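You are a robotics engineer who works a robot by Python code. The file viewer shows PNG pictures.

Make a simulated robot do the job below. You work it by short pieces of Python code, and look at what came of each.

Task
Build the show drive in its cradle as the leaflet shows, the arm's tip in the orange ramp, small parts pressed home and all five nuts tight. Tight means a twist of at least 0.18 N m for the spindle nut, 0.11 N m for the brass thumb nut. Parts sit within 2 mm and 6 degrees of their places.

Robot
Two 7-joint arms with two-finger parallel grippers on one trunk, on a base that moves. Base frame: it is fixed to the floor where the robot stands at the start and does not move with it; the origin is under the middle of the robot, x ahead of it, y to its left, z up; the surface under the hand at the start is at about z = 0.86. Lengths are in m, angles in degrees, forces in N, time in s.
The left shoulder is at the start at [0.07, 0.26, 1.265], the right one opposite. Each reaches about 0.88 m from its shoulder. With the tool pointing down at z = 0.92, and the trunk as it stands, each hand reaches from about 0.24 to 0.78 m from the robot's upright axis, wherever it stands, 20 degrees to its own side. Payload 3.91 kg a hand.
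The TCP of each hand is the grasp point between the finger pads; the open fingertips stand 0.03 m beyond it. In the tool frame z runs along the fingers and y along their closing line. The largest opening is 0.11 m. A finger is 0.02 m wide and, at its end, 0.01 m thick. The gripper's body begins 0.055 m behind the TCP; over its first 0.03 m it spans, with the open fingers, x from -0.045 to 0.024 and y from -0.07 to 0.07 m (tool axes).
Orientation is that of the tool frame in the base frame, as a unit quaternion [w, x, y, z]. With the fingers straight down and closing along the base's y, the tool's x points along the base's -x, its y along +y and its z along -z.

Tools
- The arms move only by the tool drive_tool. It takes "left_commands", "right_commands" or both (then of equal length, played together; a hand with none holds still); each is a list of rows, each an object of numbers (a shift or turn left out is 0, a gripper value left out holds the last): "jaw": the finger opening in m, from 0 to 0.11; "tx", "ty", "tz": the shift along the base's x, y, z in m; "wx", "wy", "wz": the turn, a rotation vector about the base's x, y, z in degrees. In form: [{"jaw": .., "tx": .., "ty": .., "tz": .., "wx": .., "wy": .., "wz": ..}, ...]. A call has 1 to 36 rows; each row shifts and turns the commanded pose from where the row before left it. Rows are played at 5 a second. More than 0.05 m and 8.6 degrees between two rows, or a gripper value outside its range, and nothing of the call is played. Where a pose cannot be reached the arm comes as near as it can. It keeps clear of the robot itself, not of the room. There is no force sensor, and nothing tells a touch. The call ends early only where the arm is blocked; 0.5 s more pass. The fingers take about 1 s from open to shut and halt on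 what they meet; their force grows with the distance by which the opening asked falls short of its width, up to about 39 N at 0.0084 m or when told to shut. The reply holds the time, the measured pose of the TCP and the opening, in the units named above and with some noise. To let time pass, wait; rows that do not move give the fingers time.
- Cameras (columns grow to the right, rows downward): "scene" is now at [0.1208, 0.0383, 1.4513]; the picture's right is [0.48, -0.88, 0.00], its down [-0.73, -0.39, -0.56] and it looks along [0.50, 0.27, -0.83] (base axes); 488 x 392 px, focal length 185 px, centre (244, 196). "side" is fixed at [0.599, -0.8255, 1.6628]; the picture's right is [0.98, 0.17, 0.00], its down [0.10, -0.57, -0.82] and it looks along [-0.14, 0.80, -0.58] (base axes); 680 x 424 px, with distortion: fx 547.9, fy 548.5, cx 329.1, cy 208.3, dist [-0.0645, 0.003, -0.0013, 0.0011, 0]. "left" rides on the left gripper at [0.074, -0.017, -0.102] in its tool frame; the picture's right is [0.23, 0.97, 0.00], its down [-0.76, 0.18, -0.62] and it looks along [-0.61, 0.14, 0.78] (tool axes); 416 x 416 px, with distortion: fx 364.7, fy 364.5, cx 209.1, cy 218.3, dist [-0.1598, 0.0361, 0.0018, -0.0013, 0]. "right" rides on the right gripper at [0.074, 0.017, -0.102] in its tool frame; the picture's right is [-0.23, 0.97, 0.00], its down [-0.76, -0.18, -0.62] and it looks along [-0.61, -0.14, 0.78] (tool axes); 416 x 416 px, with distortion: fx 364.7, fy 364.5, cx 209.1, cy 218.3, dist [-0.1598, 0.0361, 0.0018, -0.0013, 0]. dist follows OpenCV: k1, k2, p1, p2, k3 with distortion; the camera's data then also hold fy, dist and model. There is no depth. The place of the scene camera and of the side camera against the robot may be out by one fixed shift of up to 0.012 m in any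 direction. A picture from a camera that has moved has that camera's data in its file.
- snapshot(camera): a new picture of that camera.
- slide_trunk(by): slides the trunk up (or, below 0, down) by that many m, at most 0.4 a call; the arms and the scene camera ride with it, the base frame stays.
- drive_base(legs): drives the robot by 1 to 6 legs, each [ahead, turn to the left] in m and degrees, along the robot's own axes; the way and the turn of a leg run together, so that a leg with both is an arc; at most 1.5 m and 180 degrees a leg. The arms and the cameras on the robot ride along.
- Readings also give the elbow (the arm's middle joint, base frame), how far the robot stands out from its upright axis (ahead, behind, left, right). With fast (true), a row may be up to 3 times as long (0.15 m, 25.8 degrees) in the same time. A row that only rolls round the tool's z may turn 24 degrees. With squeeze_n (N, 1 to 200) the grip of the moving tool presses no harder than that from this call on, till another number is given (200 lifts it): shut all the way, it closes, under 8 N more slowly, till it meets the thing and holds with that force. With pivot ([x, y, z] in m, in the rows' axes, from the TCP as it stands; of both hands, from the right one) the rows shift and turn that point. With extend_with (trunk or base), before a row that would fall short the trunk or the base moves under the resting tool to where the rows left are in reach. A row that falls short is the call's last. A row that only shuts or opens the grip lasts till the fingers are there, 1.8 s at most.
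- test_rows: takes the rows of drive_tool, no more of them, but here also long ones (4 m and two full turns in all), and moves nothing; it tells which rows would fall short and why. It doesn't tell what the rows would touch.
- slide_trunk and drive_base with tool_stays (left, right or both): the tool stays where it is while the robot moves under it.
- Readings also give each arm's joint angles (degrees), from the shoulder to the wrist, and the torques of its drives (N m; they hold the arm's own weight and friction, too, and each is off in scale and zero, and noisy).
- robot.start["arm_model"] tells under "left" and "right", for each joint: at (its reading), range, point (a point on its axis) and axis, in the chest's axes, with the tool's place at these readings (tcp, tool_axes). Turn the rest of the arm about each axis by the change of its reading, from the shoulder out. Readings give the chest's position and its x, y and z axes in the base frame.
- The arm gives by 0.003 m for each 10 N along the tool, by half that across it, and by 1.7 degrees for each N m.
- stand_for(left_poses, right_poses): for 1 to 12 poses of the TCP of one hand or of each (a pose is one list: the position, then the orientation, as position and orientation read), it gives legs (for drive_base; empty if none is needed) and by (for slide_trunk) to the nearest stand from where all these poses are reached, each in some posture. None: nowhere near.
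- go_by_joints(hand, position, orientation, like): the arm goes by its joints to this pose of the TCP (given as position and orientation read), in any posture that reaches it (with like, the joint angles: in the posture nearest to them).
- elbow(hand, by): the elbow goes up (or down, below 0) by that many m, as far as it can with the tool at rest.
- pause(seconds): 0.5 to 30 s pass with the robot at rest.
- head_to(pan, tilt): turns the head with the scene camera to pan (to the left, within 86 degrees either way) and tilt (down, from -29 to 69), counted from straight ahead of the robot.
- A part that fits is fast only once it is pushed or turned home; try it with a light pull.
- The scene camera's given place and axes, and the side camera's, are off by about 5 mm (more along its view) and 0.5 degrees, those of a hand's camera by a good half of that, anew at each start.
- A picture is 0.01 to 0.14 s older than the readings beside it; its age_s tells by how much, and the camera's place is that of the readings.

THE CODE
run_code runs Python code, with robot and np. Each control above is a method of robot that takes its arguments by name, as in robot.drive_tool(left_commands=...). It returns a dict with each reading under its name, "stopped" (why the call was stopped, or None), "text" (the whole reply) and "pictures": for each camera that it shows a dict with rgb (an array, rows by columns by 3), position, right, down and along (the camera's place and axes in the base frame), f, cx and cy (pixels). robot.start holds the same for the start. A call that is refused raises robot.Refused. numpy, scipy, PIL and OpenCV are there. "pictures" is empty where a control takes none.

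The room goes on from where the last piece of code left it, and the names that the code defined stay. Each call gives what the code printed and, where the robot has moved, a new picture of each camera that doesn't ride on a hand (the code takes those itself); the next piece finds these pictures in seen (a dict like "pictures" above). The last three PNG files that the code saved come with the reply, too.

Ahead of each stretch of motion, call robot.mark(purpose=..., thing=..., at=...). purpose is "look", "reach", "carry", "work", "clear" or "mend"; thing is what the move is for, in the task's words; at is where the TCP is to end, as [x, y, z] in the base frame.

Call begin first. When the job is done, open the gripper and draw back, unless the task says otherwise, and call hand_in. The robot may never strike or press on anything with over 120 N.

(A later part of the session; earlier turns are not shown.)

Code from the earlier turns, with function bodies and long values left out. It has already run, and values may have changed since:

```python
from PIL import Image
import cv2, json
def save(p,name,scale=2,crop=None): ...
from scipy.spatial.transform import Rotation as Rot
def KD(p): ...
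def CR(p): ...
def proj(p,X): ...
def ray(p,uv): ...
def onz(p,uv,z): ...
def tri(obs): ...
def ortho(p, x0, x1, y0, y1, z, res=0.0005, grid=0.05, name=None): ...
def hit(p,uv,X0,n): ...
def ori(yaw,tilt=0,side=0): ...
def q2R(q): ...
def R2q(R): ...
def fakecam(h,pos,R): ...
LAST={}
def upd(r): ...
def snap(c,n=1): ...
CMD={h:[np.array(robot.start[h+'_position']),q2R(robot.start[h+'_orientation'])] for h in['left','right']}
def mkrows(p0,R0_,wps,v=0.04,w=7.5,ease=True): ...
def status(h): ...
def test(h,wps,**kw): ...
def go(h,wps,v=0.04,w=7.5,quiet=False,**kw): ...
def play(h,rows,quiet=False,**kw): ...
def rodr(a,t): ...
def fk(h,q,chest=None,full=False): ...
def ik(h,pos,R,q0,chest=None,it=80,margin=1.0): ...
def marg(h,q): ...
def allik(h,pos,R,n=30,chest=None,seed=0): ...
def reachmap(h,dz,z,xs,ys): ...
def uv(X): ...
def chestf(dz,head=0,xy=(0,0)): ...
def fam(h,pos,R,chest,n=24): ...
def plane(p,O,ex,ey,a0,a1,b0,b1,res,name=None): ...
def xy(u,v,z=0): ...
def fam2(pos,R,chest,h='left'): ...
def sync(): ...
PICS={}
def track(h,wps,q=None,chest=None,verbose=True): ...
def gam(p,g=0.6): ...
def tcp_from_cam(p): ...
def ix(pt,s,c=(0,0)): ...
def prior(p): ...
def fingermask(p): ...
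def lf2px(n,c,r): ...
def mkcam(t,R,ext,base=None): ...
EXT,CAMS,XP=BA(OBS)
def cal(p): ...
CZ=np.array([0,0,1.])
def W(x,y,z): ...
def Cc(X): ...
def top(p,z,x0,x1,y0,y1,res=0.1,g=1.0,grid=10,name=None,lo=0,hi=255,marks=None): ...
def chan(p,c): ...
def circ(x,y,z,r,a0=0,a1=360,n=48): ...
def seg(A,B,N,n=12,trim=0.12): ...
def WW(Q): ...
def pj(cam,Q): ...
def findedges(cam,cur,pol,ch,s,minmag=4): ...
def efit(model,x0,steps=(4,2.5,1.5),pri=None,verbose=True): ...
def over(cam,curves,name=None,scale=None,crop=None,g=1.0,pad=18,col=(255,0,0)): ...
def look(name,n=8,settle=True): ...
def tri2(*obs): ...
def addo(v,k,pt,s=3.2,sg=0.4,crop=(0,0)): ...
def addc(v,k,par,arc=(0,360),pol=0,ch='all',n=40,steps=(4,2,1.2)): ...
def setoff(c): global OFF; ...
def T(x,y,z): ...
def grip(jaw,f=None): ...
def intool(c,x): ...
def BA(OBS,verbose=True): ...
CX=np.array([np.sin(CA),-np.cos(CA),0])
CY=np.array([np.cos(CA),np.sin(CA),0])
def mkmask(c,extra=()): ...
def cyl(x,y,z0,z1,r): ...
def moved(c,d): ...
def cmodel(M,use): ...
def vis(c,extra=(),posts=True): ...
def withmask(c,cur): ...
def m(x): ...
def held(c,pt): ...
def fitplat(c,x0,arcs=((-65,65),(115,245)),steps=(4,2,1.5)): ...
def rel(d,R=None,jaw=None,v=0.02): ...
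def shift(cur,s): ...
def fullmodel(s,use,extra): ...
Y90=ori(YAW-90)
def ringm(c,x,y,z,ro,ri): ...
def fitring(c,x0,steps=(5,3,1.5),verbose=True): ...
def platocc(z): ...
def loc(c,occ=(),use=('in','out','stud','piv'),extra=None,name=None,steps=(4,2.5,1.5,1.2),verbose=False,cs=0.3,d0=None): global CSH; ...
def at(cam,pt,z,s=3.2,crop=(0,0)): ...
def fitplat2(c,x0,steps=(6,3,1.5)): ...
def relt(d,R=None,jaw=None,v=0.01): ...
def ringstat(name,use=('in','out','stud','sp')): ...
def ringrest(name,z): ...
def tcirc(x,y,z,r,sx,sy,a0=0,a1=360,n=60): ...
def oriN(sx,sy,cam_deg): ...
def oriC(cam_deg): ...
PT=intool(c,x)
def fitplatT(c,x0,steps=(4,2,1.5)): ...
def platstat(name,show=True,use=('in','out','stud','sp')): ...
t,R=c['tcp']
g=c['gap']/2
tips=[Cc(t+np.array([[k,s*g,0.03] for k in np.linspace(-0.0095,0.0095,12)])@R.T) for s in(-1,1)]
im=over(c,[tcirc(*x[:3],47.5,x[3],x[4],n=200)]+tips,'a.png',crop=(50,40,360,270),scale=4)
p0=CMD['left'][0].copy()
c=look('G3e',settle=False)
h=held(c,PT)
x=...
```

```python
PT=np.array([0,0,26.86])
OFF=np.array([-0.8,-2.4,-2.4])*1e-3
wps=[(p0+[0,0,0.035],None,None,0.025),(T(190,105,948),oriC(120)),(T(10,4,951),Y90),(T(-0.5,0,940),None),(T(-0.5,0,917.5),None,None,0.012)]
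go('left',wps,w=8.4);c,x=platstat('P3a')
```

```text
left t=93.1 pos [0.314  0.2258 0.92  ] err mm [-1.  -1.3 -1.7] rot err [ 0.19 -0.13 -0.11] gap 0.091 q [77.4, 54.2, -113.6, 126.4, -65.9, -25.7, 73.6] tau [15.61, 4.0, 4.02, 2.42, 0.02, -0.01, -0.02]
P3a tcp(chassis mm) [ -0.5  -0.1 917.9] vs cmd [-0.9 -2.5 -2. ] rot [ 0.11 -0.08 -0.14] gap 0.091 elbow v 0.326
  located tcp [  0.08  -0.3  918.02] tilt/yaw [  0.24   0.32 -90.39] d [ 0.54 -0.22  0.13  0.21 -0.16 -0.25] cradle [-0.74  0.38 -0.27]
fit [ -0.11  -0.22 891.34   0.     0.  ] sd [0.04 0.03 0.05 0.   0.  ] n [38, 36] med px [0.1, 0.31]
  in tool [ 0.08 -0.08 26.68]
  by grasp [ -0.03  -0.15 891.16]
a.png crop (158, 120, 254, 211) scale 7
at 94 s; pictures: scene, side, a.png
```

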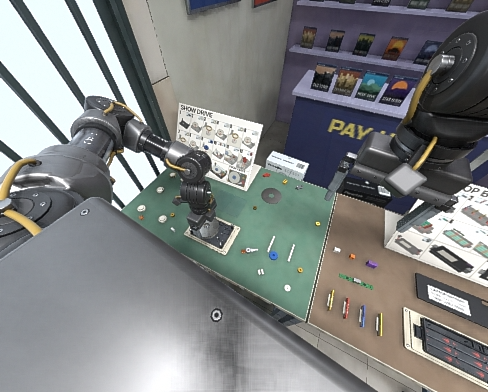

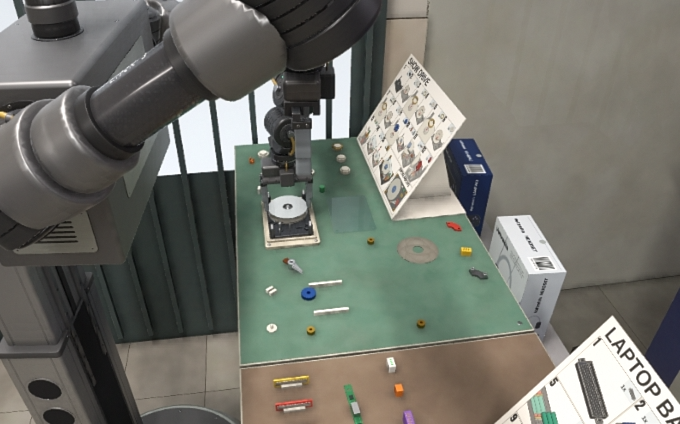

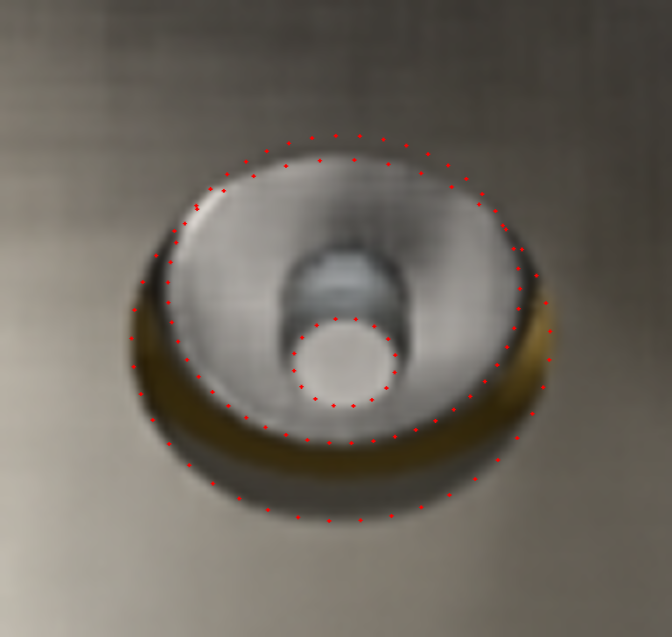

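```python
def fitplatT(c,x0,steps=(4,2,1.5)):
    c=dict(c);mkmask(c)
    x=efit(lambda x:[(c,tcirc(x[0],x[1],x[2],47.5,x[3],x[4],a0,a1,40),0,'all') for a0,a1 in((-75,75),(105,255))],list(x0)+[0.1,0.1],steps=steps);print('  in tool',intool(c,x));return x
go('left',[rel((-0.3,0.15,-9.4),v=0.004)]);c,x=platstat('P3b',use=('in','out','stud','sp','hub'))
if x[2]<883.6 and abs(x[3])<1.5:
    robot.mark(purpose='clear',thing='platter 3',at=W(0,0,950).tolist())
    grip(0.103);c=look('P3c',settle=False);c=loc(c,use=('in','out','stud','sp','hub'));x=fitplatT(c,(0,0,881.5))
```

```text
left t=94.5 pos [0.3138 0.224  0.9112] err mm [-1.2 -3.5 -1.1] rot err [ 0.28 -0.2  -0.11] gap 0.091 q [76.1, 54.0, -113.6, 125.0, -64.8, -26.4, 72.2] tau [14.83, 3.86, 3.74, 1.81, 0.18, -0.15, -0.1]
P3b tcp(chassis mm) [  0.4  -0.3 909. ] vs cmd [-0.9 -3.7 -1.5] rot [ 0.21 -0.13 -0.15] gap 0.091 elbow v 0.321
  located tcp [  0.04   0.02 908.75] tilt/yaw [  0.43   0.28 -90.33] d [-0.35  0.37 -0.27  0.08 -0.3  -0.18] cradle [-0.63  0.66 -0.18]
fit [ -0.01   0.23 882.06  -0.07   0.12] sd [0.03 0.04 0.09 0.11 0.1 ] n [38, 36] med px [0.1, 0.11]
  in tool [-0.02 -0.02 26.69]
  by grasp [ -0.02   0.26 881.89]
a.png crop (158, 124, 254, 212) scale 7
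left t=95.8 pos [0.3138 0.2238 0.911 ] err mm [-1.2 -3.7 -1.3] rot err [ 0.19 -0.13 -0.11] gap 0.103 q [76.9, 53.7, -115.1, 124.9, -63.8, -26.4, 72.1] tau [15.67, 4.23, 4.09, 2.05, 0.03, -0.03, -0.07]
P3c tcp(chassis mm) [  0.4  -0.3 908.8] vs cmd [-0.8 -3.7 -1.7] rot [ 0.2  -0.12 -0.15] gap 0.103 elbow v 0.32
  located tcp [  0.11   0.15 908.4 ] tilt/yaw [  0.43   0.26 -90.3 ] d [-0.31  0.43 -0.36  0.06 -0.31 -0.15] cradle [-0.62  0.69 -0.17]
fit [ -0.12   0.33 881.53   0.02   0.17] sd [0.03 0.04 0.08 0.1  0.09] n [39, 36] med px [0.1, 0.09]
  in tool [ 0.18 -0.05 26.87]
at 96 s; pictures: scene, side, a.png
```

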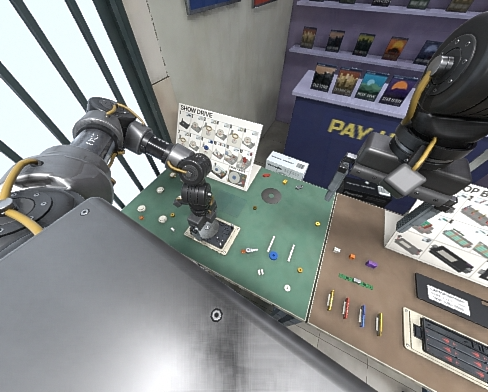

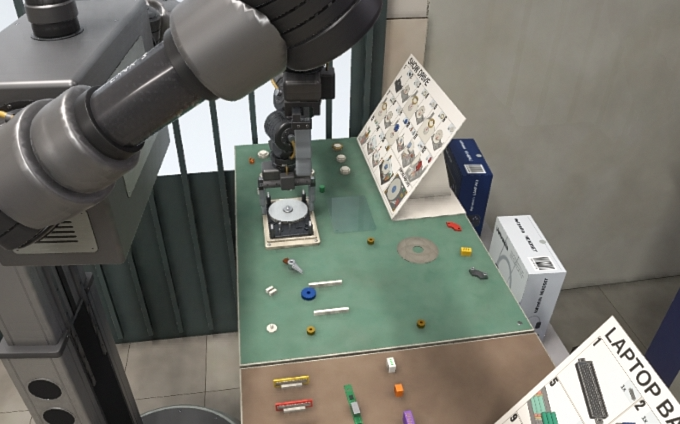

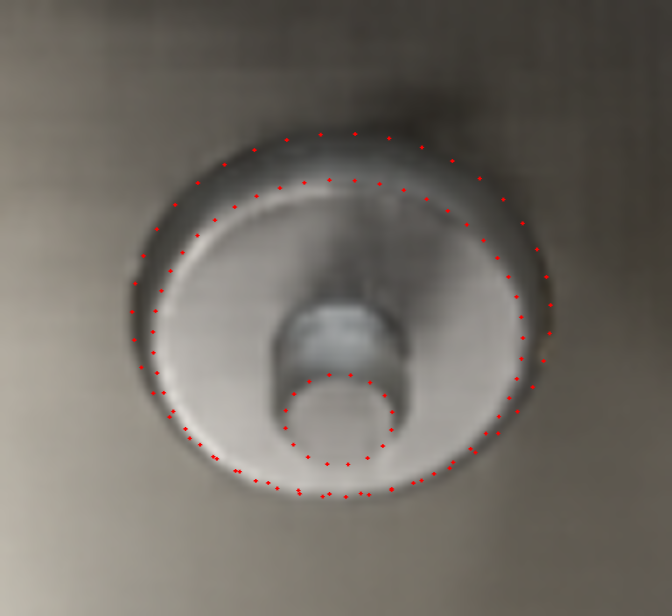

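```python
OFF=np.array([-2.0,-4.0,-1.8])*1e-3
robot.mark(purpose='reach',thing='spacer 3',at=W(-323,175.5,896.5).tolist())
wps=[(T(0,0,928),None,None,0.025),(T(-8,8,952),None),(T(-100,60,953),oriC(150),0.046),(T(-305,165,932),oriC(100)),(T(-323,175.5,910),None,None,0.025)]
track('left',wps);r=test('left',wps+[(T(-323,175.5,895),None)])
if 'every row' in r['text']:
    go('left',wps,w=8.4,squeeze_n=200);c=look('S3a');x=fitring(c,(-323,175.5,869.6),steps=(10,5,2,1.5));print(LAST['chest position']);save(gam(c,0.8),'l.png',2,(0,0,416,310))
```

```text
[0.373 0.113 0.932] True [  80.   55. -114.  127.  -66.  -24.   74.] max elbow v 0.329
[0.382 0.121 0.956] True [  84.   57. -114.  129.  -69.  -20.   74.] max elbow v 0.337
[0.434 0.212 0.957] True [  87.   66. -114.  113.  -66.  -11.   20.] max elbow v 0.377
[0.541 0.416 0.936] True [  86.   59. -125.   55.  -56.   19.  -72.] max elbow v 0.384
[0.552 0.434 0.914] True [  80.   54. -127.   42.  -52.   27.  -75.] max elbow v 0.327
every row is in reach
left t=99.1 pos [0.3814 0.587  0.9105] err mm [ 1.1 -3.3 -3.1] rot err [-0.28 -0.31 -0.12] gap 0.0459 q [79.8, 54.3, -125.6, 42.8, -52.4, 26.2, -75.2] tau [18.31, 4.59, 2.22, -3.44, 0.21, -0.09, -0.04]
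S3a tcp(chassis mm) [-323.5  178.2  909.3] vs cmd [ 0.4 -2.7 -2.5] rot [-0.19 -0.32 -0.2 ] gap 0.0459 elbow v 0.326
fit [-323.19  174.7   869.2 ] sd [0.04 0.09 0.17] n [48, 48] med px [0.19, 0.21]
  ring [-323.19  174.7   869.2 ] in tool [-3.62 -0.55 40.09]
[0.0571, -0.1811, 1.3444]
at 100 s; pictures: scene, side, l.png
```

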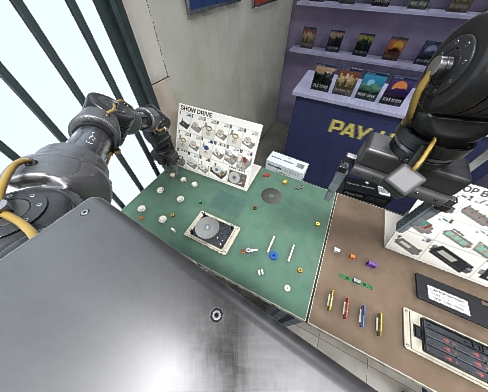

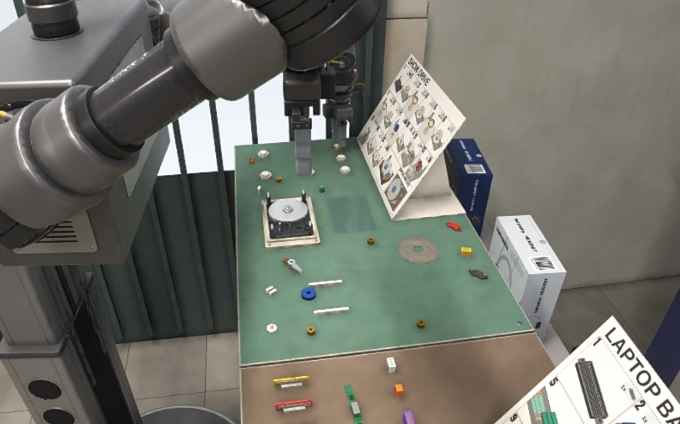

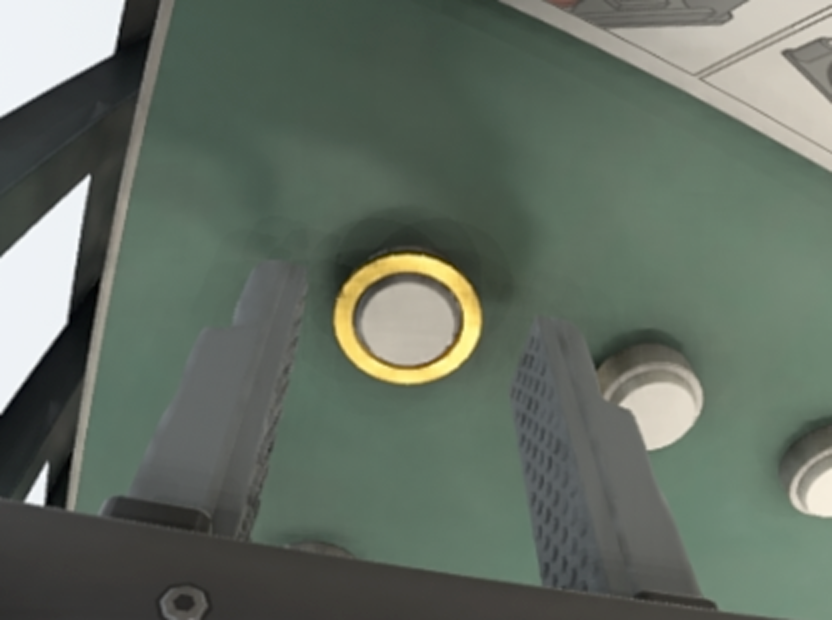

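```python
go('left',[relt(intool(c,x)-[0.2,0,26.4])]);c=look('S3b');x=fitring(c,x);RT=intool(c,x)
```

```text
left t=100.3 pos [0.3763 0.5859 0.8979] err mm [-0.4 -3.  -2. ] rot err [-0.17 -0.28 -0.15] gap 0.0459 q [77.7, 54.3, -124.9, 42.7, -50.7, 25.7, -74.6] tau [18.27, 5.13, 1.94, -4.08, 0.2, -0.03, -0.01]
S3b tcp(chassis mm) [-323.4  173.   895.8] vs cmd [-0.9 -3.1 -2.3] rot [-0.2  -0.35 -0.17] gap 0.0459 elbow v 0.325
fit [-322.9   174.32  869.39] sd [0.05 0.1  0.16] n [48, 47] med px [0.21, 0.29]
  ring [-322.9   174.32  869.39] in tool [ 1.14  0.59 26.46]
at 101 s; pictures: scene, side
```

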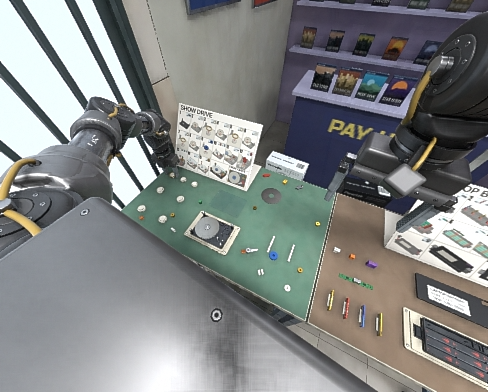

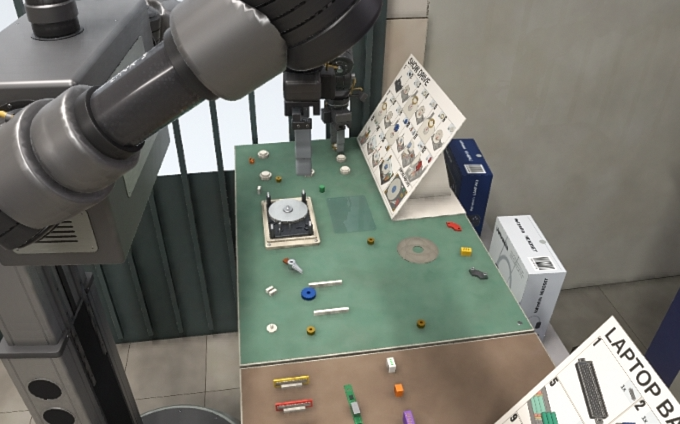

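```python
grip(0.02,15);RT[1]=0
robot.mark(purpose='carry',thing='spacer 3',at=W(1,0,911.5).tolist())
p0=CMD['left'][0].copy();OFF=np.array([-0.9,-3.0,-2.3])*1e-3
wps=[(p0+[0,0,0.01],None,None,0.01),(p0+[0,0,0.03],None,None,0.03),(T(-270,145,945),oriC(108)),(T(-10,8,950),Y90),(T(RT[0]-0.4,0,940),None),(T(RT[0]-0.4,0,918),None,None,0.012)]
go('left',wps,w=8.4);c,x=ringstat('S3c')
```

```text
left t=102.0 pos [0.3766 0.5859 0.8982] err mm [-0.1 -3.  -1.7] rot err [ 0.11  0.03 -0.01] gap 0.0317 q [77.7, 54.1, -125.0, 42.7, -50.9, 25.5, -74.5] tau [18.18, 4.94, 1.93, -4.02, 0.2, -0.12, -0.06]
left t=105.7 pos [0.3139 0.2241 0.9208] err mm [-1.6 -2.5 -1.3] rot err [0.07 0.09 0.05] gap 0.0317 q [75.6, 55.0, -110.1, 126.6, -68.2, -25.2, 73.6] tau [15.24, 4.73, 4.12, 2.09, 0.08, -0.05, -0.05]
S3c tcp(chassis mm) [ -0.1  -0.5 919.7] vs cmd [-1.7 -2.3 -0.6] rot [-0.13  0.08 -0.02] gap 0.0317 elbow v 0.328
  located tcp [ -0.25  -0.36 918.52] tilt/yaw [ -0.05   0.09 -90.3 ] d [-0.11  0.16 -1.14  0.22 -0.03 -0.28] cradle [-0.76  0.31 -0.24]
  ring [ -1.98  -0.64 892.58] in tool [ 1.68 -0.28 25.95]
a.png crop (148, 111, 265, 217) scale 6
  by grasp [ -1.43  -0.37 892.06]
at 106 s; pictures: scene, side, a.png
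```

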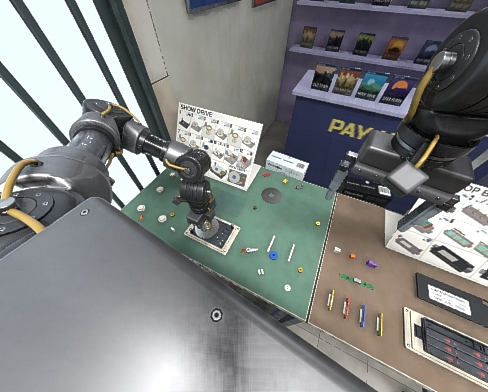

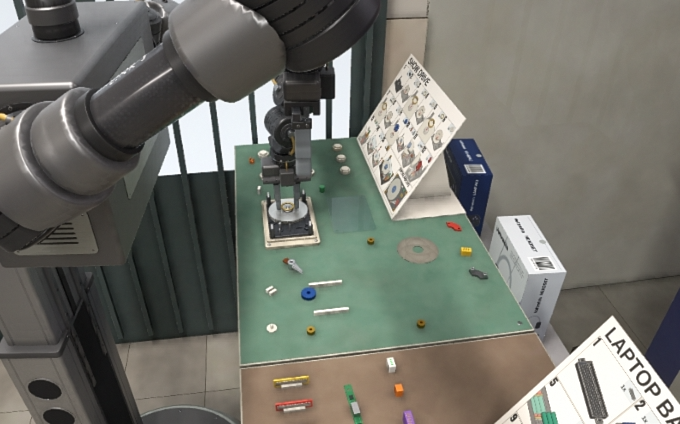

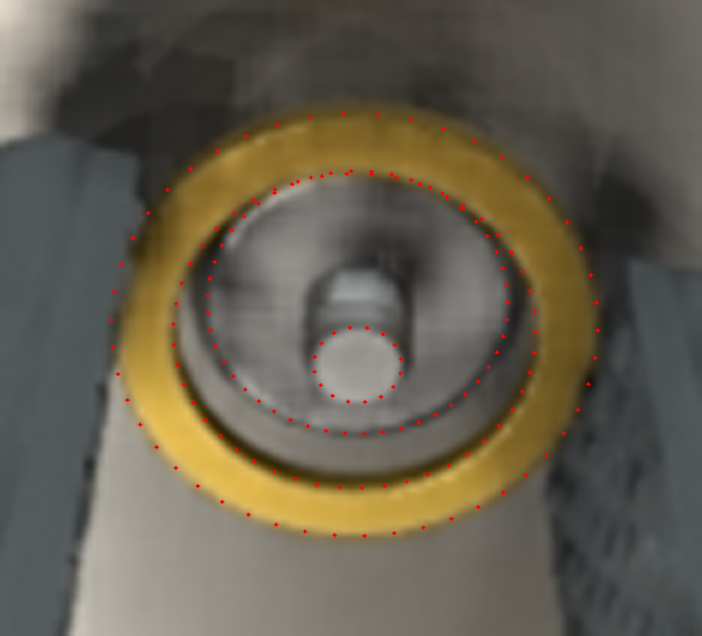

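```python
go('left',[rel((1.0,0.5,-1.5)),rel((1.0,0.5,-7.0),v=0.003)]);c,x=ringstat('S3d',use=('in','out','stud','sp','hub'))
```

```text
left t=107.1 pos [0.3149 0.2232 0.9143] err mm [-1.4 -2.6 -0.8] rot err [-0.09  0.07  0.05] gap 0.0317 q [74.6, 54.6, -110.1, 125.5, -67.4, -25.7, 72.8] tau [14.52, 4.04, 4.13, 1.82, 0.17, -0.13, -0.14]
S3d tcp(chassis mm) [  1.6   0.4 912.5] vs cmd [-1.1 -2.9 -0.8] rot [-0.12  0.05 -0.03] gap 0.0317 elbow v 0.327
  located tcp [  1.26   0.65 911.78] tilt/yaw [  0.15   0.12 -90.21] d [-0.36  0.29 -0.74  0.23 -0.2  -0.19] cradle [-0.73  0.58 -0.17]
  ring [ -0.29   0.52 885.62] in tool [ 1.53 -0.22 26.15]
a.png crop (148, 111, 265, 217) scale 6
  by grasp [  0.09   0.74 885.32]
at 108 s; pictures: scene, side, a.png
```

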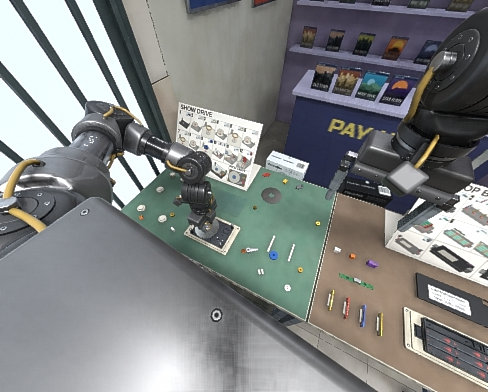

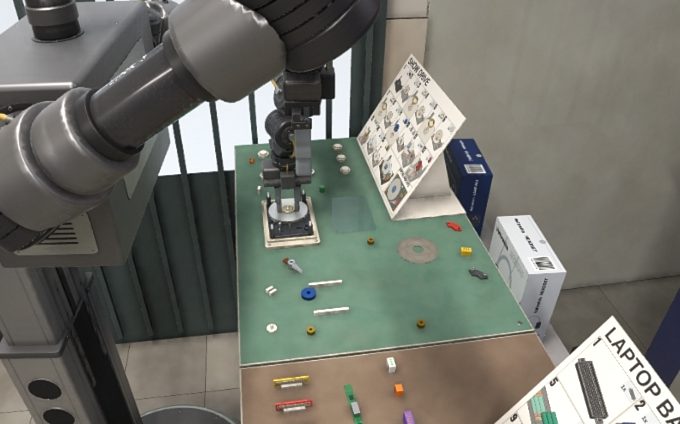

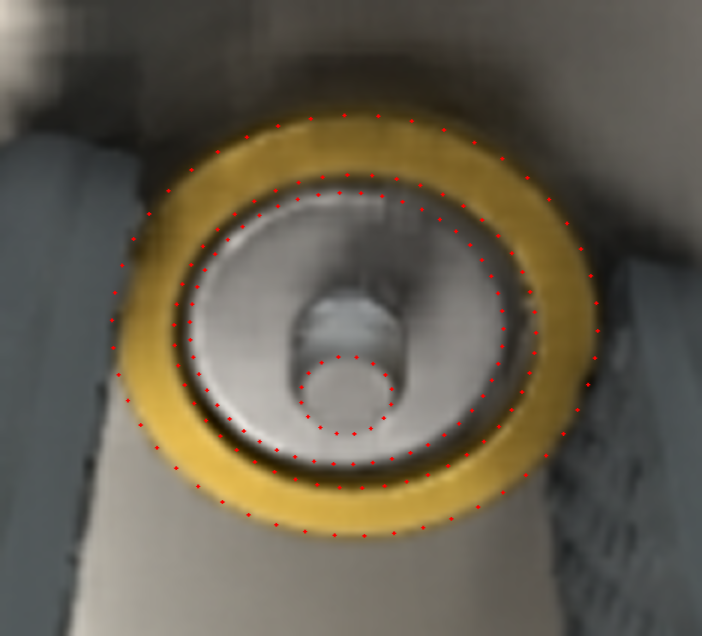

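```python
robot.mark(purpose='clear',thing='spacer 3',at=W(0,0,950).tolist())
grip(0.044);ringrest('S3e',884.1)
OFF=np.array([-1.5,-3.0,-1.8])*1e-3
robot.mark(purpose='reach',thing='platter 4',at=W(167.3,282.3,888.6).tolist())
wps=[(T(1,0,930),None,None,0.025),(T(8,10,952),None),(T(70,100,953),oriC(195),0.11),(T(160,268,950),oriC(235)),(T(167.3,282.3,935),None,None,0.025)]
track('left',wps);r=test('left',wps+[(T(167.3,282.3,886),None)])
if 'every row' in r['text']:
    go('left',wps,w=8.4,squeeze_n=200);c=look('G4a');x=fitplat2(c,(167.3,282.3,860),steps=(10,5,2,1.5));save(gam(c,0.8),'l.png',3,(0,0,416,310))
```

```text
left t=108.2 pos [0.3151 0.2233 0.9142] err mm [-1.2 -2.5 -0.9] rot err [-0.09  0.07  0.05] gap 0.0435 q [74.6, 54.6, -110.1, 125.5, -67.4, -25.7, 72.7] tau [14.42, 4.71, 3.99, 1.9, 0.07, -0.04, -0.05]
S3e tcp(chassis mm) [  1.5   0.6 912.4] vs cmd [-0.9 -2.7 -0.9] rot [-0.12  0.05 -0.03] gap 0.0435 elbow v 0.33
  located tcp [  1.2    0.87 911.62] tilt/yaw [  0.19   0.19 -90.19] d [-0.3   0.26 -0.75  0.31 -0.23 -0.16] cradle [-0.76  0.63 -0.18]
fit [  0.23   0.65 883.09] sd [0.09 0.03 0.16] n [48] med px [0.1]
b.png crop (148, 110, 263, 215) scale 6
[0.373 0.111 0.934] True [  77.   55. -110.  128.  -70.  -24.   75.] max elbow v 0.331
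[0.383 0.104 0.956] True [  81.   54. -109.  129.  -73.  -20.   78.] max elbow v 0.326
[0.472 0.041 0.957] True [  83.   41. -105.  111.  -73.  -12.   90.] max elbow v 0.312
[ 0.639 -0.05   0.954] True [  82.   15. -103.   57.  -74.    2.  103.] max elbow v 0.243
[ 0.653 -0.058  0.939] True [  81.   11. -105.   47.  -72.    5.   99.] max elbow v 0.066
every row is in reach
left t=110.9 pos [0.6369 0.1563 0.9374] err mm [ 0.2 -1.9 -1.2] rot err [ 0.26  0.19 -0.18] gap 0.11 q [81.8, 10.4, -107.8, 48.1, -70.4, 6.4, 100.3] tau [27.14, 1.89, 3.8, -1.47, 0.16, -0.08, -0.05]
G4a tcp(chassis mm) [167.4 283.9 934.9] vs cmd [ 0.1 -2.6 -1.9] rot [ 0.27  0.02 -0.35] gap 0.11 elbow v 0.064
fit [166.09 282.69 859.29] sd [0.02 0.03 0.07] n [90] med px [0.1]
  in tool [ 1.62  0.05 75.58]
at 111 s; pictures: scene, side, b.png, l.png
```

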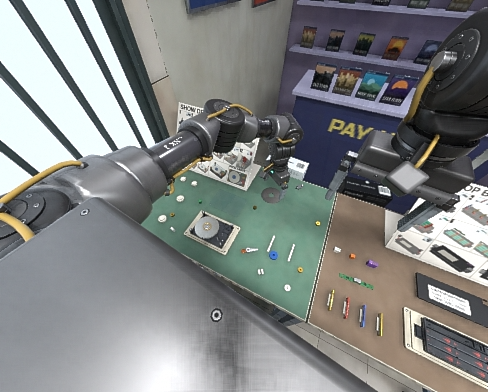

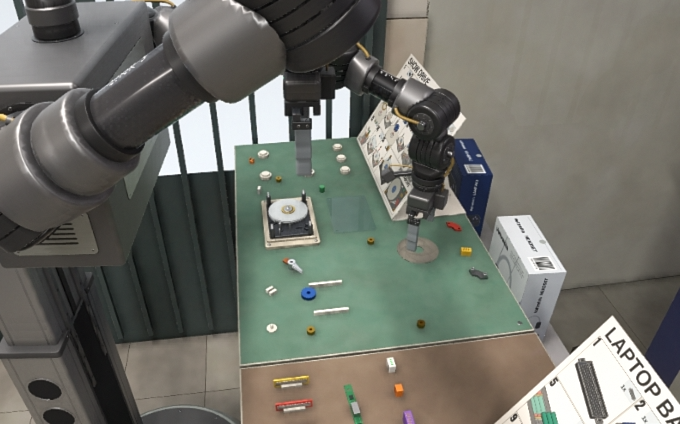

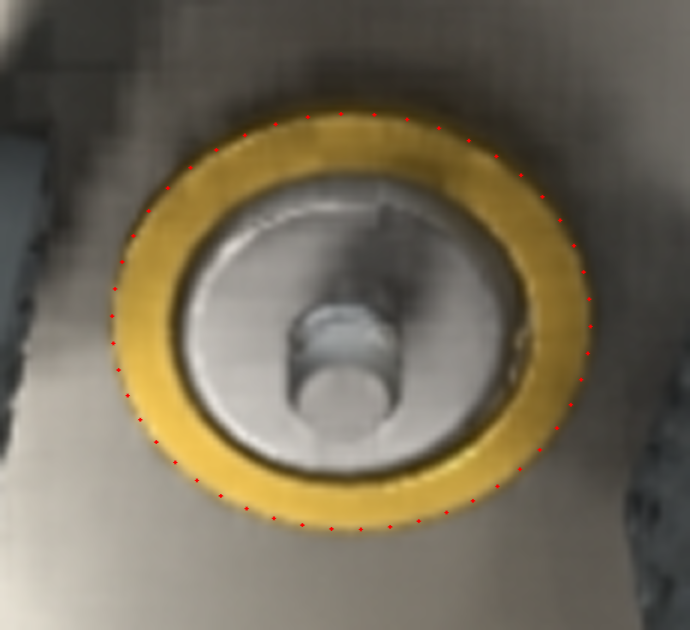

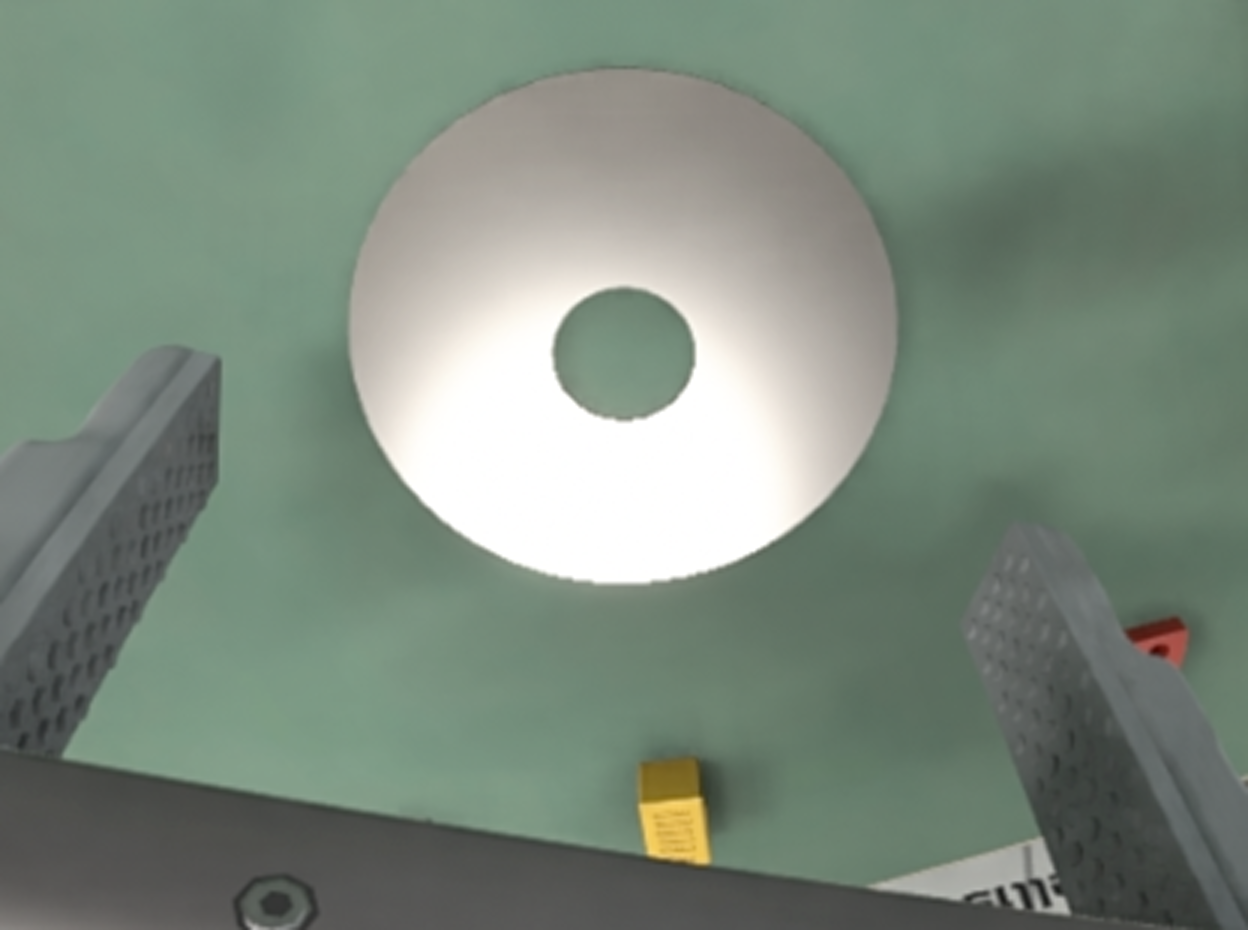

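```python
r=upd(robot.slide_trunk(by=-0.035));print(r['stopped']);CMD['left'][0]=CMD['left'][0]+[0,0,-0.035];CMD['right'][0]=CMD['right'][0]+[0,0,-0.035];status('left')
c=look('G4b');mkmask(c)
def tiltfit(c,x0):
    x=efit(lambda x:[(c,tcirc(x[0],x[1],x[2],47.5,x[3],x[4],n=120),0,'all')],list(x0[:3])+[0.1,0.1],steps=(8,4,2,1.5))
    n=-np.tan(np.radians(x[3]))*CX-np.tan(np.radians(x[4]))*CY+CZ;nt=c['tcp'][1].T@n
    print('  in tool',intool(c,x),'normal in tool (deg)',np.degrees(nt[:2]).round(2));return x
x=tiltfit(c,x);print(LAST['chest position'])
```

```text
None
left t=112.6 pos [0.6344 0.1553 0.9016] err mm [-2.3 -2.9 -2. ] rot err [ 0.34 -0.05 -0.3 ] gap 0.11 q [81.9, 10.4, -108.7, 48.4, -69.7, 6.9, 100.8] tau [27.11, 1.21, 3.32, -1.76, 0.2, -0.04, -0.08]
G4b tcp(chassis mm) [168.3 282.2 900. ] vs cmd [-1.2 -4.  -1.8] rot [ 0.23  0.06 -0.36] gap 0.11 elbow v 0.061
fit [167.13 280.56 859.15   0.48   0.54] sd [0.03 0.04 0.07 0.1  0.1 ] n [120] med px [0.1]
  in tool [ 1.97 -0.16 40.87] normal in tool (deg) [0.84 0.28]
[0.0579, -0.1822, 1.3085]
at 113 s; pictures: scene, side
```

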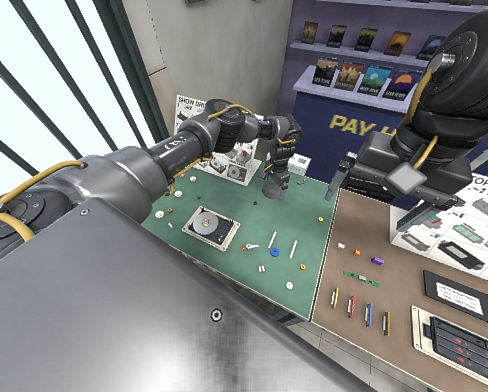

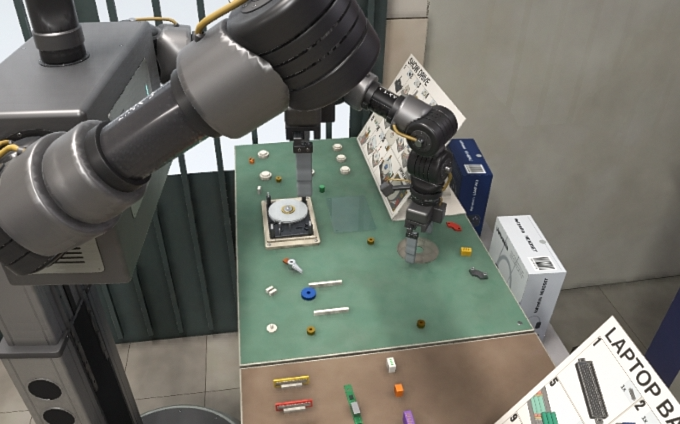

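```python
Rn=CMD['left'][1]@Rot.from_rotvec([0.2,-0.3,0],degrees=True).as_matrix()
go('left',[relt((1.9,-0.15,8),R=Rn,v=0.01),relt((1.9,-0.15,14.3),jaw=0.104,v=0.003)]);c=look('G4c');mkmask(c);x=tiltfit(c,x);status('left')
```

```text
left t=114.1 pos [0.6347 0.1559 0.8896] err mm [-0.1 -2.7  0.3] rot err [ 0.11 -0.09  0.18] gap 0.1039 q [80.6, 10.6, -108.6, 47.8, -68.3, 6.3, 100.6] tau [22.26, 1.93, 2.23, -1.69, -0.11, -0.08, -0.08]
G4c tcp(chassis mm) [167.1 282.4 888.5] vs cmd [ 0.4 -3.2  1. ] rot [ 0.12 -0.14  0.12] gap 0.1039 elbow v 0.06
fit [166.86 281.85 859.3    0.32   0.42] sd [0.03 0.03 0.06 0.08 0.08] n [118] med px [0.1]
  in tool [ 0.76 -0.08 29.18] normal in tool (deg) [ 0.13 -0.02]
left t=114.6 pos [0.6347 0.1559 0.8896] err mm [-0.1 -2.7  0.3] rot err [ 0.11 -0.09  0.18] gap 0.1039 q [80.6, 10.5, -108.6, 47.7, -68.3, 6.4, 100.6] tau [22.84, 1.72, 2.11, -1.46, -0.12, -0.05, -0.11]
at 115 s; pictures: scene, side
```

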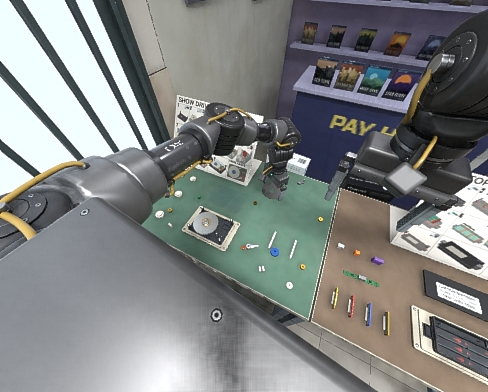

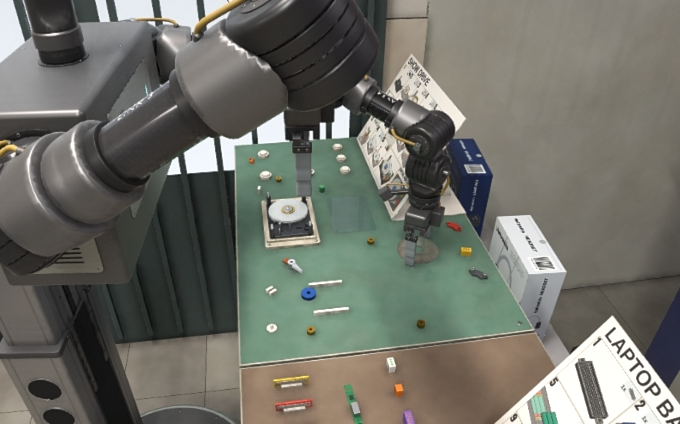

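```python
grip(0.08,12)
robot.mark(purpose='carry',thing='platter 4',at=W(0,0,914.5).tolist())
p0=CMD['left'][0].copy()
if 0.09<LAST['left_finger_gap']<0.096:
    go('left',[(p0+[0,0,0.012],None,None,0.004)]);c=look('G4d',settle=False);mkmask(c);x=tiltfit(c,held(c,(0.7,0,29.2)))
    over(c,[tcirc(*x[:3],47.5,x[3],x[4],n=100)],'a.png',crop=(0,0,416,300),scale=2.5);
```

```text
left t=116.0 pos [0.6343 0.1561 0.8896] err mm [-0.5 -2.5  0.3] rot err [ 0.1  -0.21  0.18] gap 0.0911 q [80.6, 10.7, -108.4, 48.0, -68.3, 6.2, 100.7] tau [23.01, 1.04, 2.63, -1.53, 0.3, 0.05, -0.06]
left t=117.1 pos [0.6349 0.1548 0.8982] err mm [ 0.1 -3.8 -3.1] rot err [ 0.1  -0.21  0.18] gap 0.0911 q [81.4, 11.5, -107.6, 50.0, -69.2, 5.5, 101.5] tau [27.56, 1.81, 3.97, -1.69, 0.05, 0.04, -0.11]
G4d tcp(chassis mm) [168.  282.4 896.2] vs cmd [ 0.7 -4.1 -3.3] rot [ 0.1  -0.23  0.11] gap 0.0911 elbow v 0.067
fit [168.02 282.35 867.34   0.12  -0.06] sd [0.03 0.03 0.08 0.08 0.08] n [98] med px [0.1]
  in tool [ 0.28  0.01 28.88] normal in tool (deg) [-0.47  0.1 ]
a.png crop (0, 0, 416, 300) scale 2.5
at 117 s; pictures: scene, side, a.png
```

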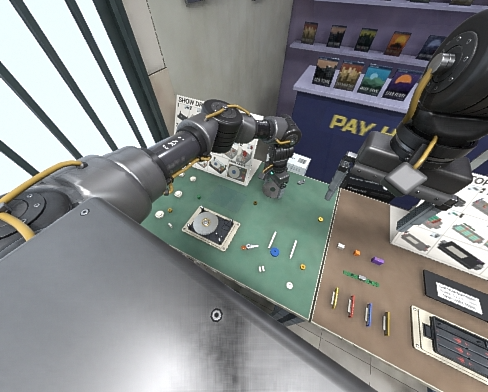

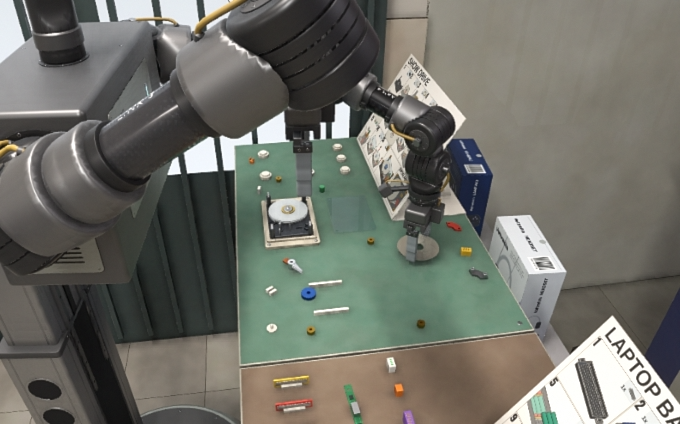

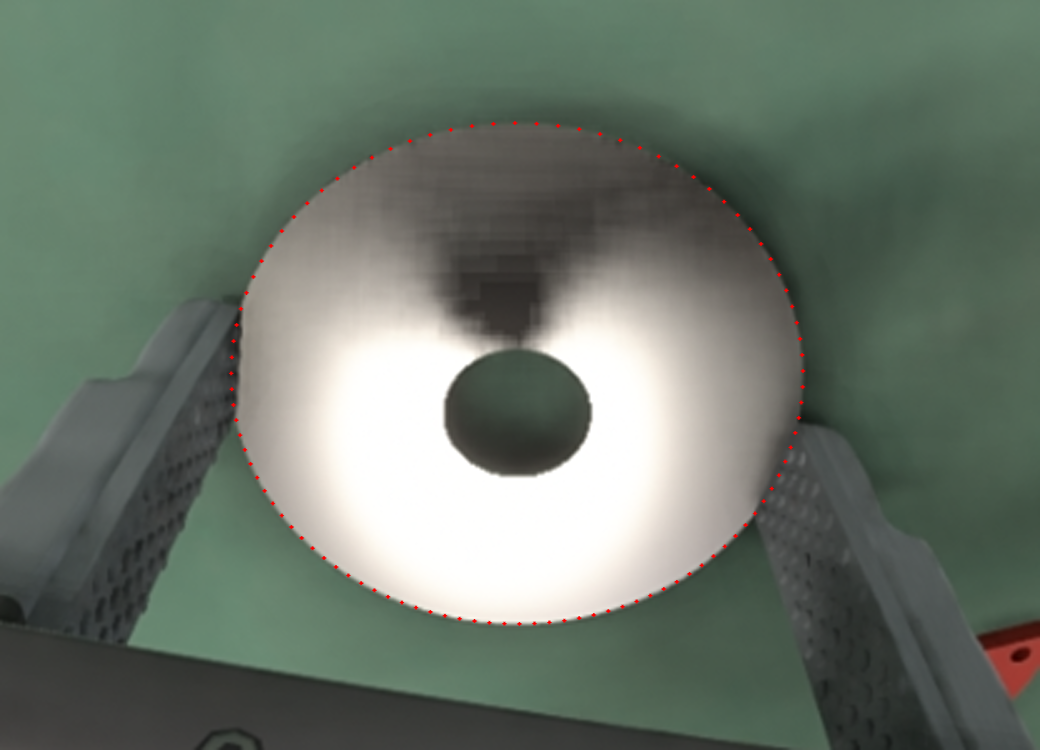

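```python
PT=intool(c,x)
OFF=np.array([-0.8,-3.3,-2.2])*1e-3
wps=[(p0+[0,0,0.035],None,None,0.02),(T(150,240,945),oriC(228),None,0.03),(T(10,12,952),Y90,None,0.032),(T(0,0,941),None,None,0.02),(T(0,0,920.5),None,None,0.011)]
track('left',wps);r=test('left',wps)
if 'every row' in r['text']:
    go('left',wps,w=7);c,x=platstat('P4a')
```

```text
[ 0.652 -0.057  0.924] True [  84.   13. -107.   52.  -72.    6.  102.] max elbow v 0.076
[ 0.611 -0.04   0.949] True [  86.   21. -104.   73.  -75.    1.  105.] max elbow v 0.132
[0.384 0.102 0.956] True [  87.   55. -109.  133.  -75.  -16.   82.] max elbow v 0.326
[0.372 0.113 0.945] True [  85.   57. -110.  134.  -74.  -18.   81.] max elbow v 0.336
[0.372 0.113 0.924] True [  82.   56. -110.  131.  -72.  -21.   78.] max elbow v 0.334
every row is in reach
left t=120.6 pos [0.3133 0.2248 0.923 ] err mm [-1.9 -2.8 -1.5] rot err [ 0.03 -0.16  0.05] gap 0.0911 q [85.2, 54.8, -115.7, 131.7, -68.8, -21.5, 79.0] tau [14.8, 2.11, 4.16, 1.55, 0.12, -0.08, -0.02]
P4a tcp(chassis mm) [ -0.1  -0.9 921.9] vs cmd [-1.7 -3.5 -0.8] rot [ 0.01 -0.07  0.03] gap 0.0911 elbow v 0.328
  located tcp [  0.01  -0.49 920.78] tilt/yaw [  0.11   0.09 -90.19] d [ 0.08  0.41 -1.12  0.09 -0.04 -0.22] cradle [-0.69  0.33 -0.27]
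fit [ -0.51  -0.4  891.82  -0.22  -0.18] sd [0.04 0.05 0.1  0.13 0.12] n [37, 37] med px [0.19, 0.23]
  in tool [ 0.49  0.02 28.96]
  by grasp [ -0.3   -0.41 891.9 ]
a.png crop (159, 118, 254, 208) scale 7
at 121 s; pictures: scene, side, a.png
```

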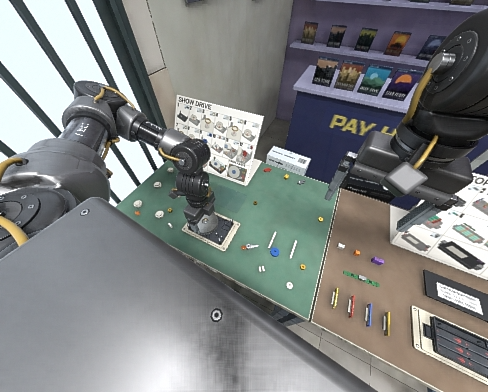

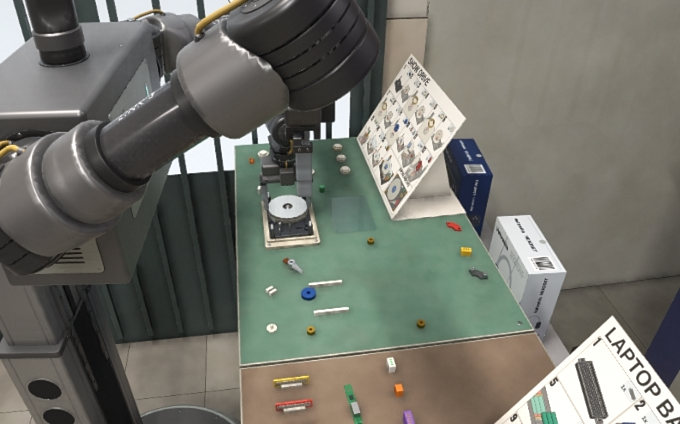

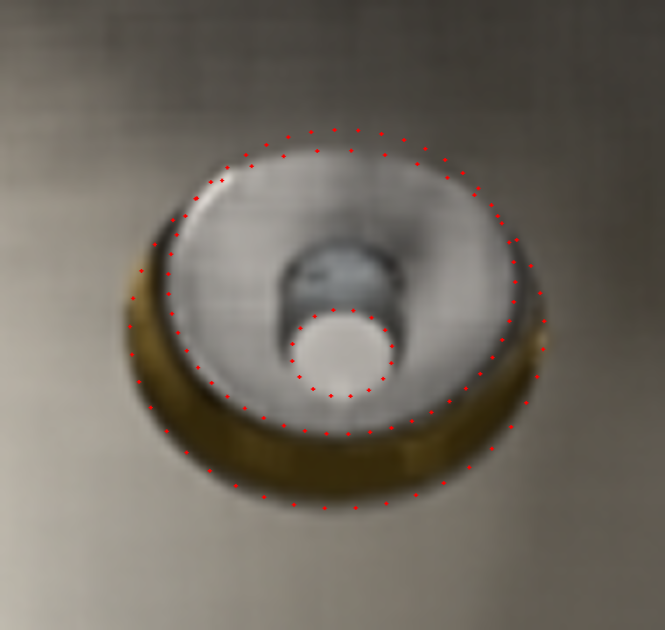

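```python
go('left',[rel((0.1,0.2,-6.5),v=0.0025)]);c,x=platstat('P4b',use=('in','out','stud','sp'))
```

```text
left t=122.0 pos [0.3148 0.225  0.9175] err mm [-0.6 -2.5 -0.5] rot err [ 0.   -0.    0.05] gap 0.0911 q [84.1, 54.8, -115.8, 130.9, -68.1, -22.1, 78.1] tau [14.7, 2.39, 3.91, 1.46, 0.1, -0.14, -0.07]
P4b tcp(chassis mm) [ -0.7  -0.  915.7] vs cmd [-1.3 -2.7 -0.5] rot [-0.02  0.03  0.04] gap 0.0911 elbow v 0.329
  located tcp [ -0.54  -0.46 914.57] tilt/yaw [  0.06   0.13 -90.21] d [ 0.12 -0.42 -1.14  0.15 -0.09 -0.25] cradle [-0.7   0.27 -0.32]
fit [ -1.03  -0.42 885.66  -0.39  -0.12] sd [0.04 0.06 0.11 0.13 0.12] n [37, 35] med px [0.09, 0.2]
  in tool [ 0.43 -0.01 28.91]
  by grasp [ -0.88  -0.4  885.69]
a.png crop (158, 121, 254, 208) scale 7
at 123 s; pictures: scene, side, a.png
```

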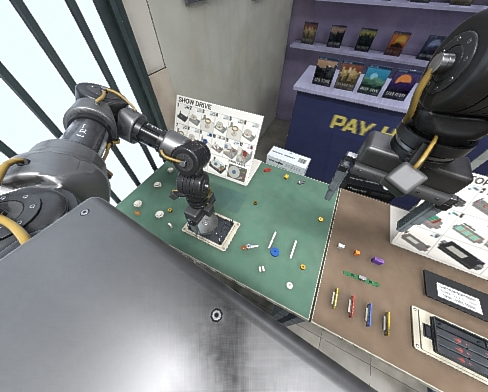

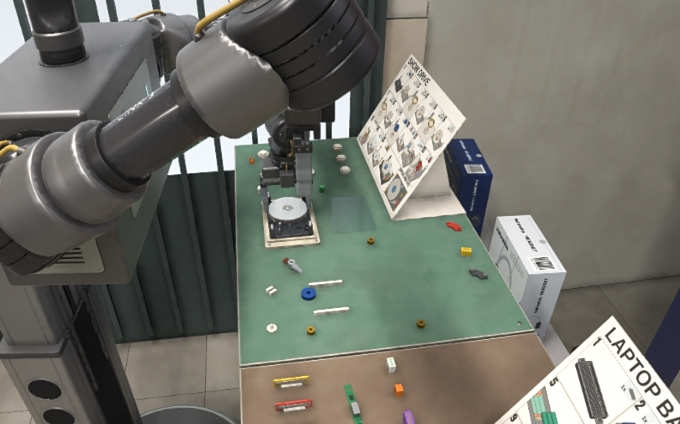

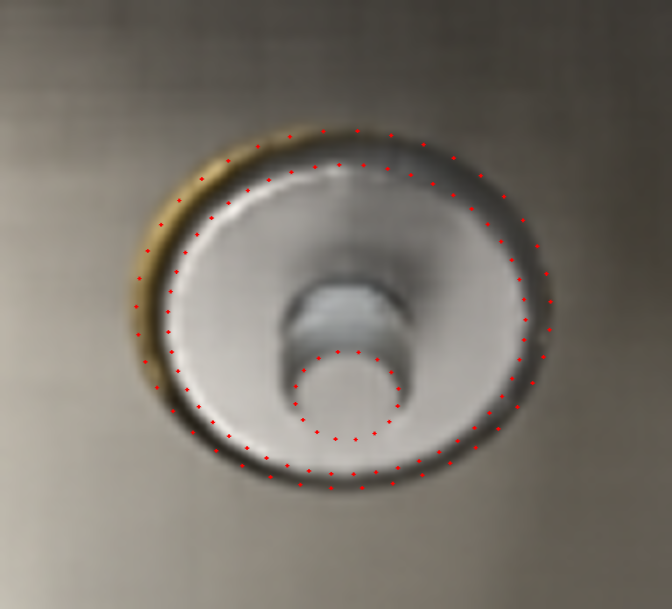

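```python
go('left',[rel((0.8,0.3,-0.4))],quiet=True)
robot.mark(purpose='clear',thing='platter 4',at=W(0,0,950).tolist())
grip(0.103);c=look('P4c',settle=False);c=loc(c,use=('in','out','stud','sp'));CAMS['P4c']=c;x=fitplatT(c,(0,0,885.4));PL4=x
over(c,[tcirc(x[0],x[1],x[2],12.3,x[3],x[4],n=40),circ(0,0,884.7,10.72),circ(0,0,892.7,3,n=16)],'a.png',scale=7);
g3=CAMS['G3a'];print(at(g3,(556,835),868.5,s=3))
```

```text
left t=123.8 pos [0.3158 0.224  0.9152] err mm [-0.1 -2.9 -2.4] rot err [-0.07 -0.09  0.14] gap 0.1031 q [84.0, 54.5, -115.7, 130.5, -68.0, -22.2, 78.1] tau [14.76, 2.65, 4.0, 1.55, 0.12, -0.01, -0.09]
P4c tcp(chassis mm) [  0.3   1.4 914. ] vs cmd [-0.1 -2.4 -1.8] rot [-0.02 -0.06  0.09] gap 0.1031 elbow v 0.326
  located tcp [  1.     1.01 913.34] tilt/yaw [  0.08   0.04 -90.17] d [ 0.71 -0.4  -0.7   0.06 -0.02 -0.26] cradle [-0.65  0.3  -0.29]
fit [  0.33   0.58 885.38  -0.16  -0.1 ] sd [0.04 0.04 0.09 0.12 0.1 ] n [38, 38] med px [0.1, 0.22]
  in tool [ 0.66 -0.48 27.97]
a.png crop (157, 121, 253, 208) scale 7
[275.59880743  19.52904846 868.5       ]
at 124 s; pictures: scene, side, a.png
```

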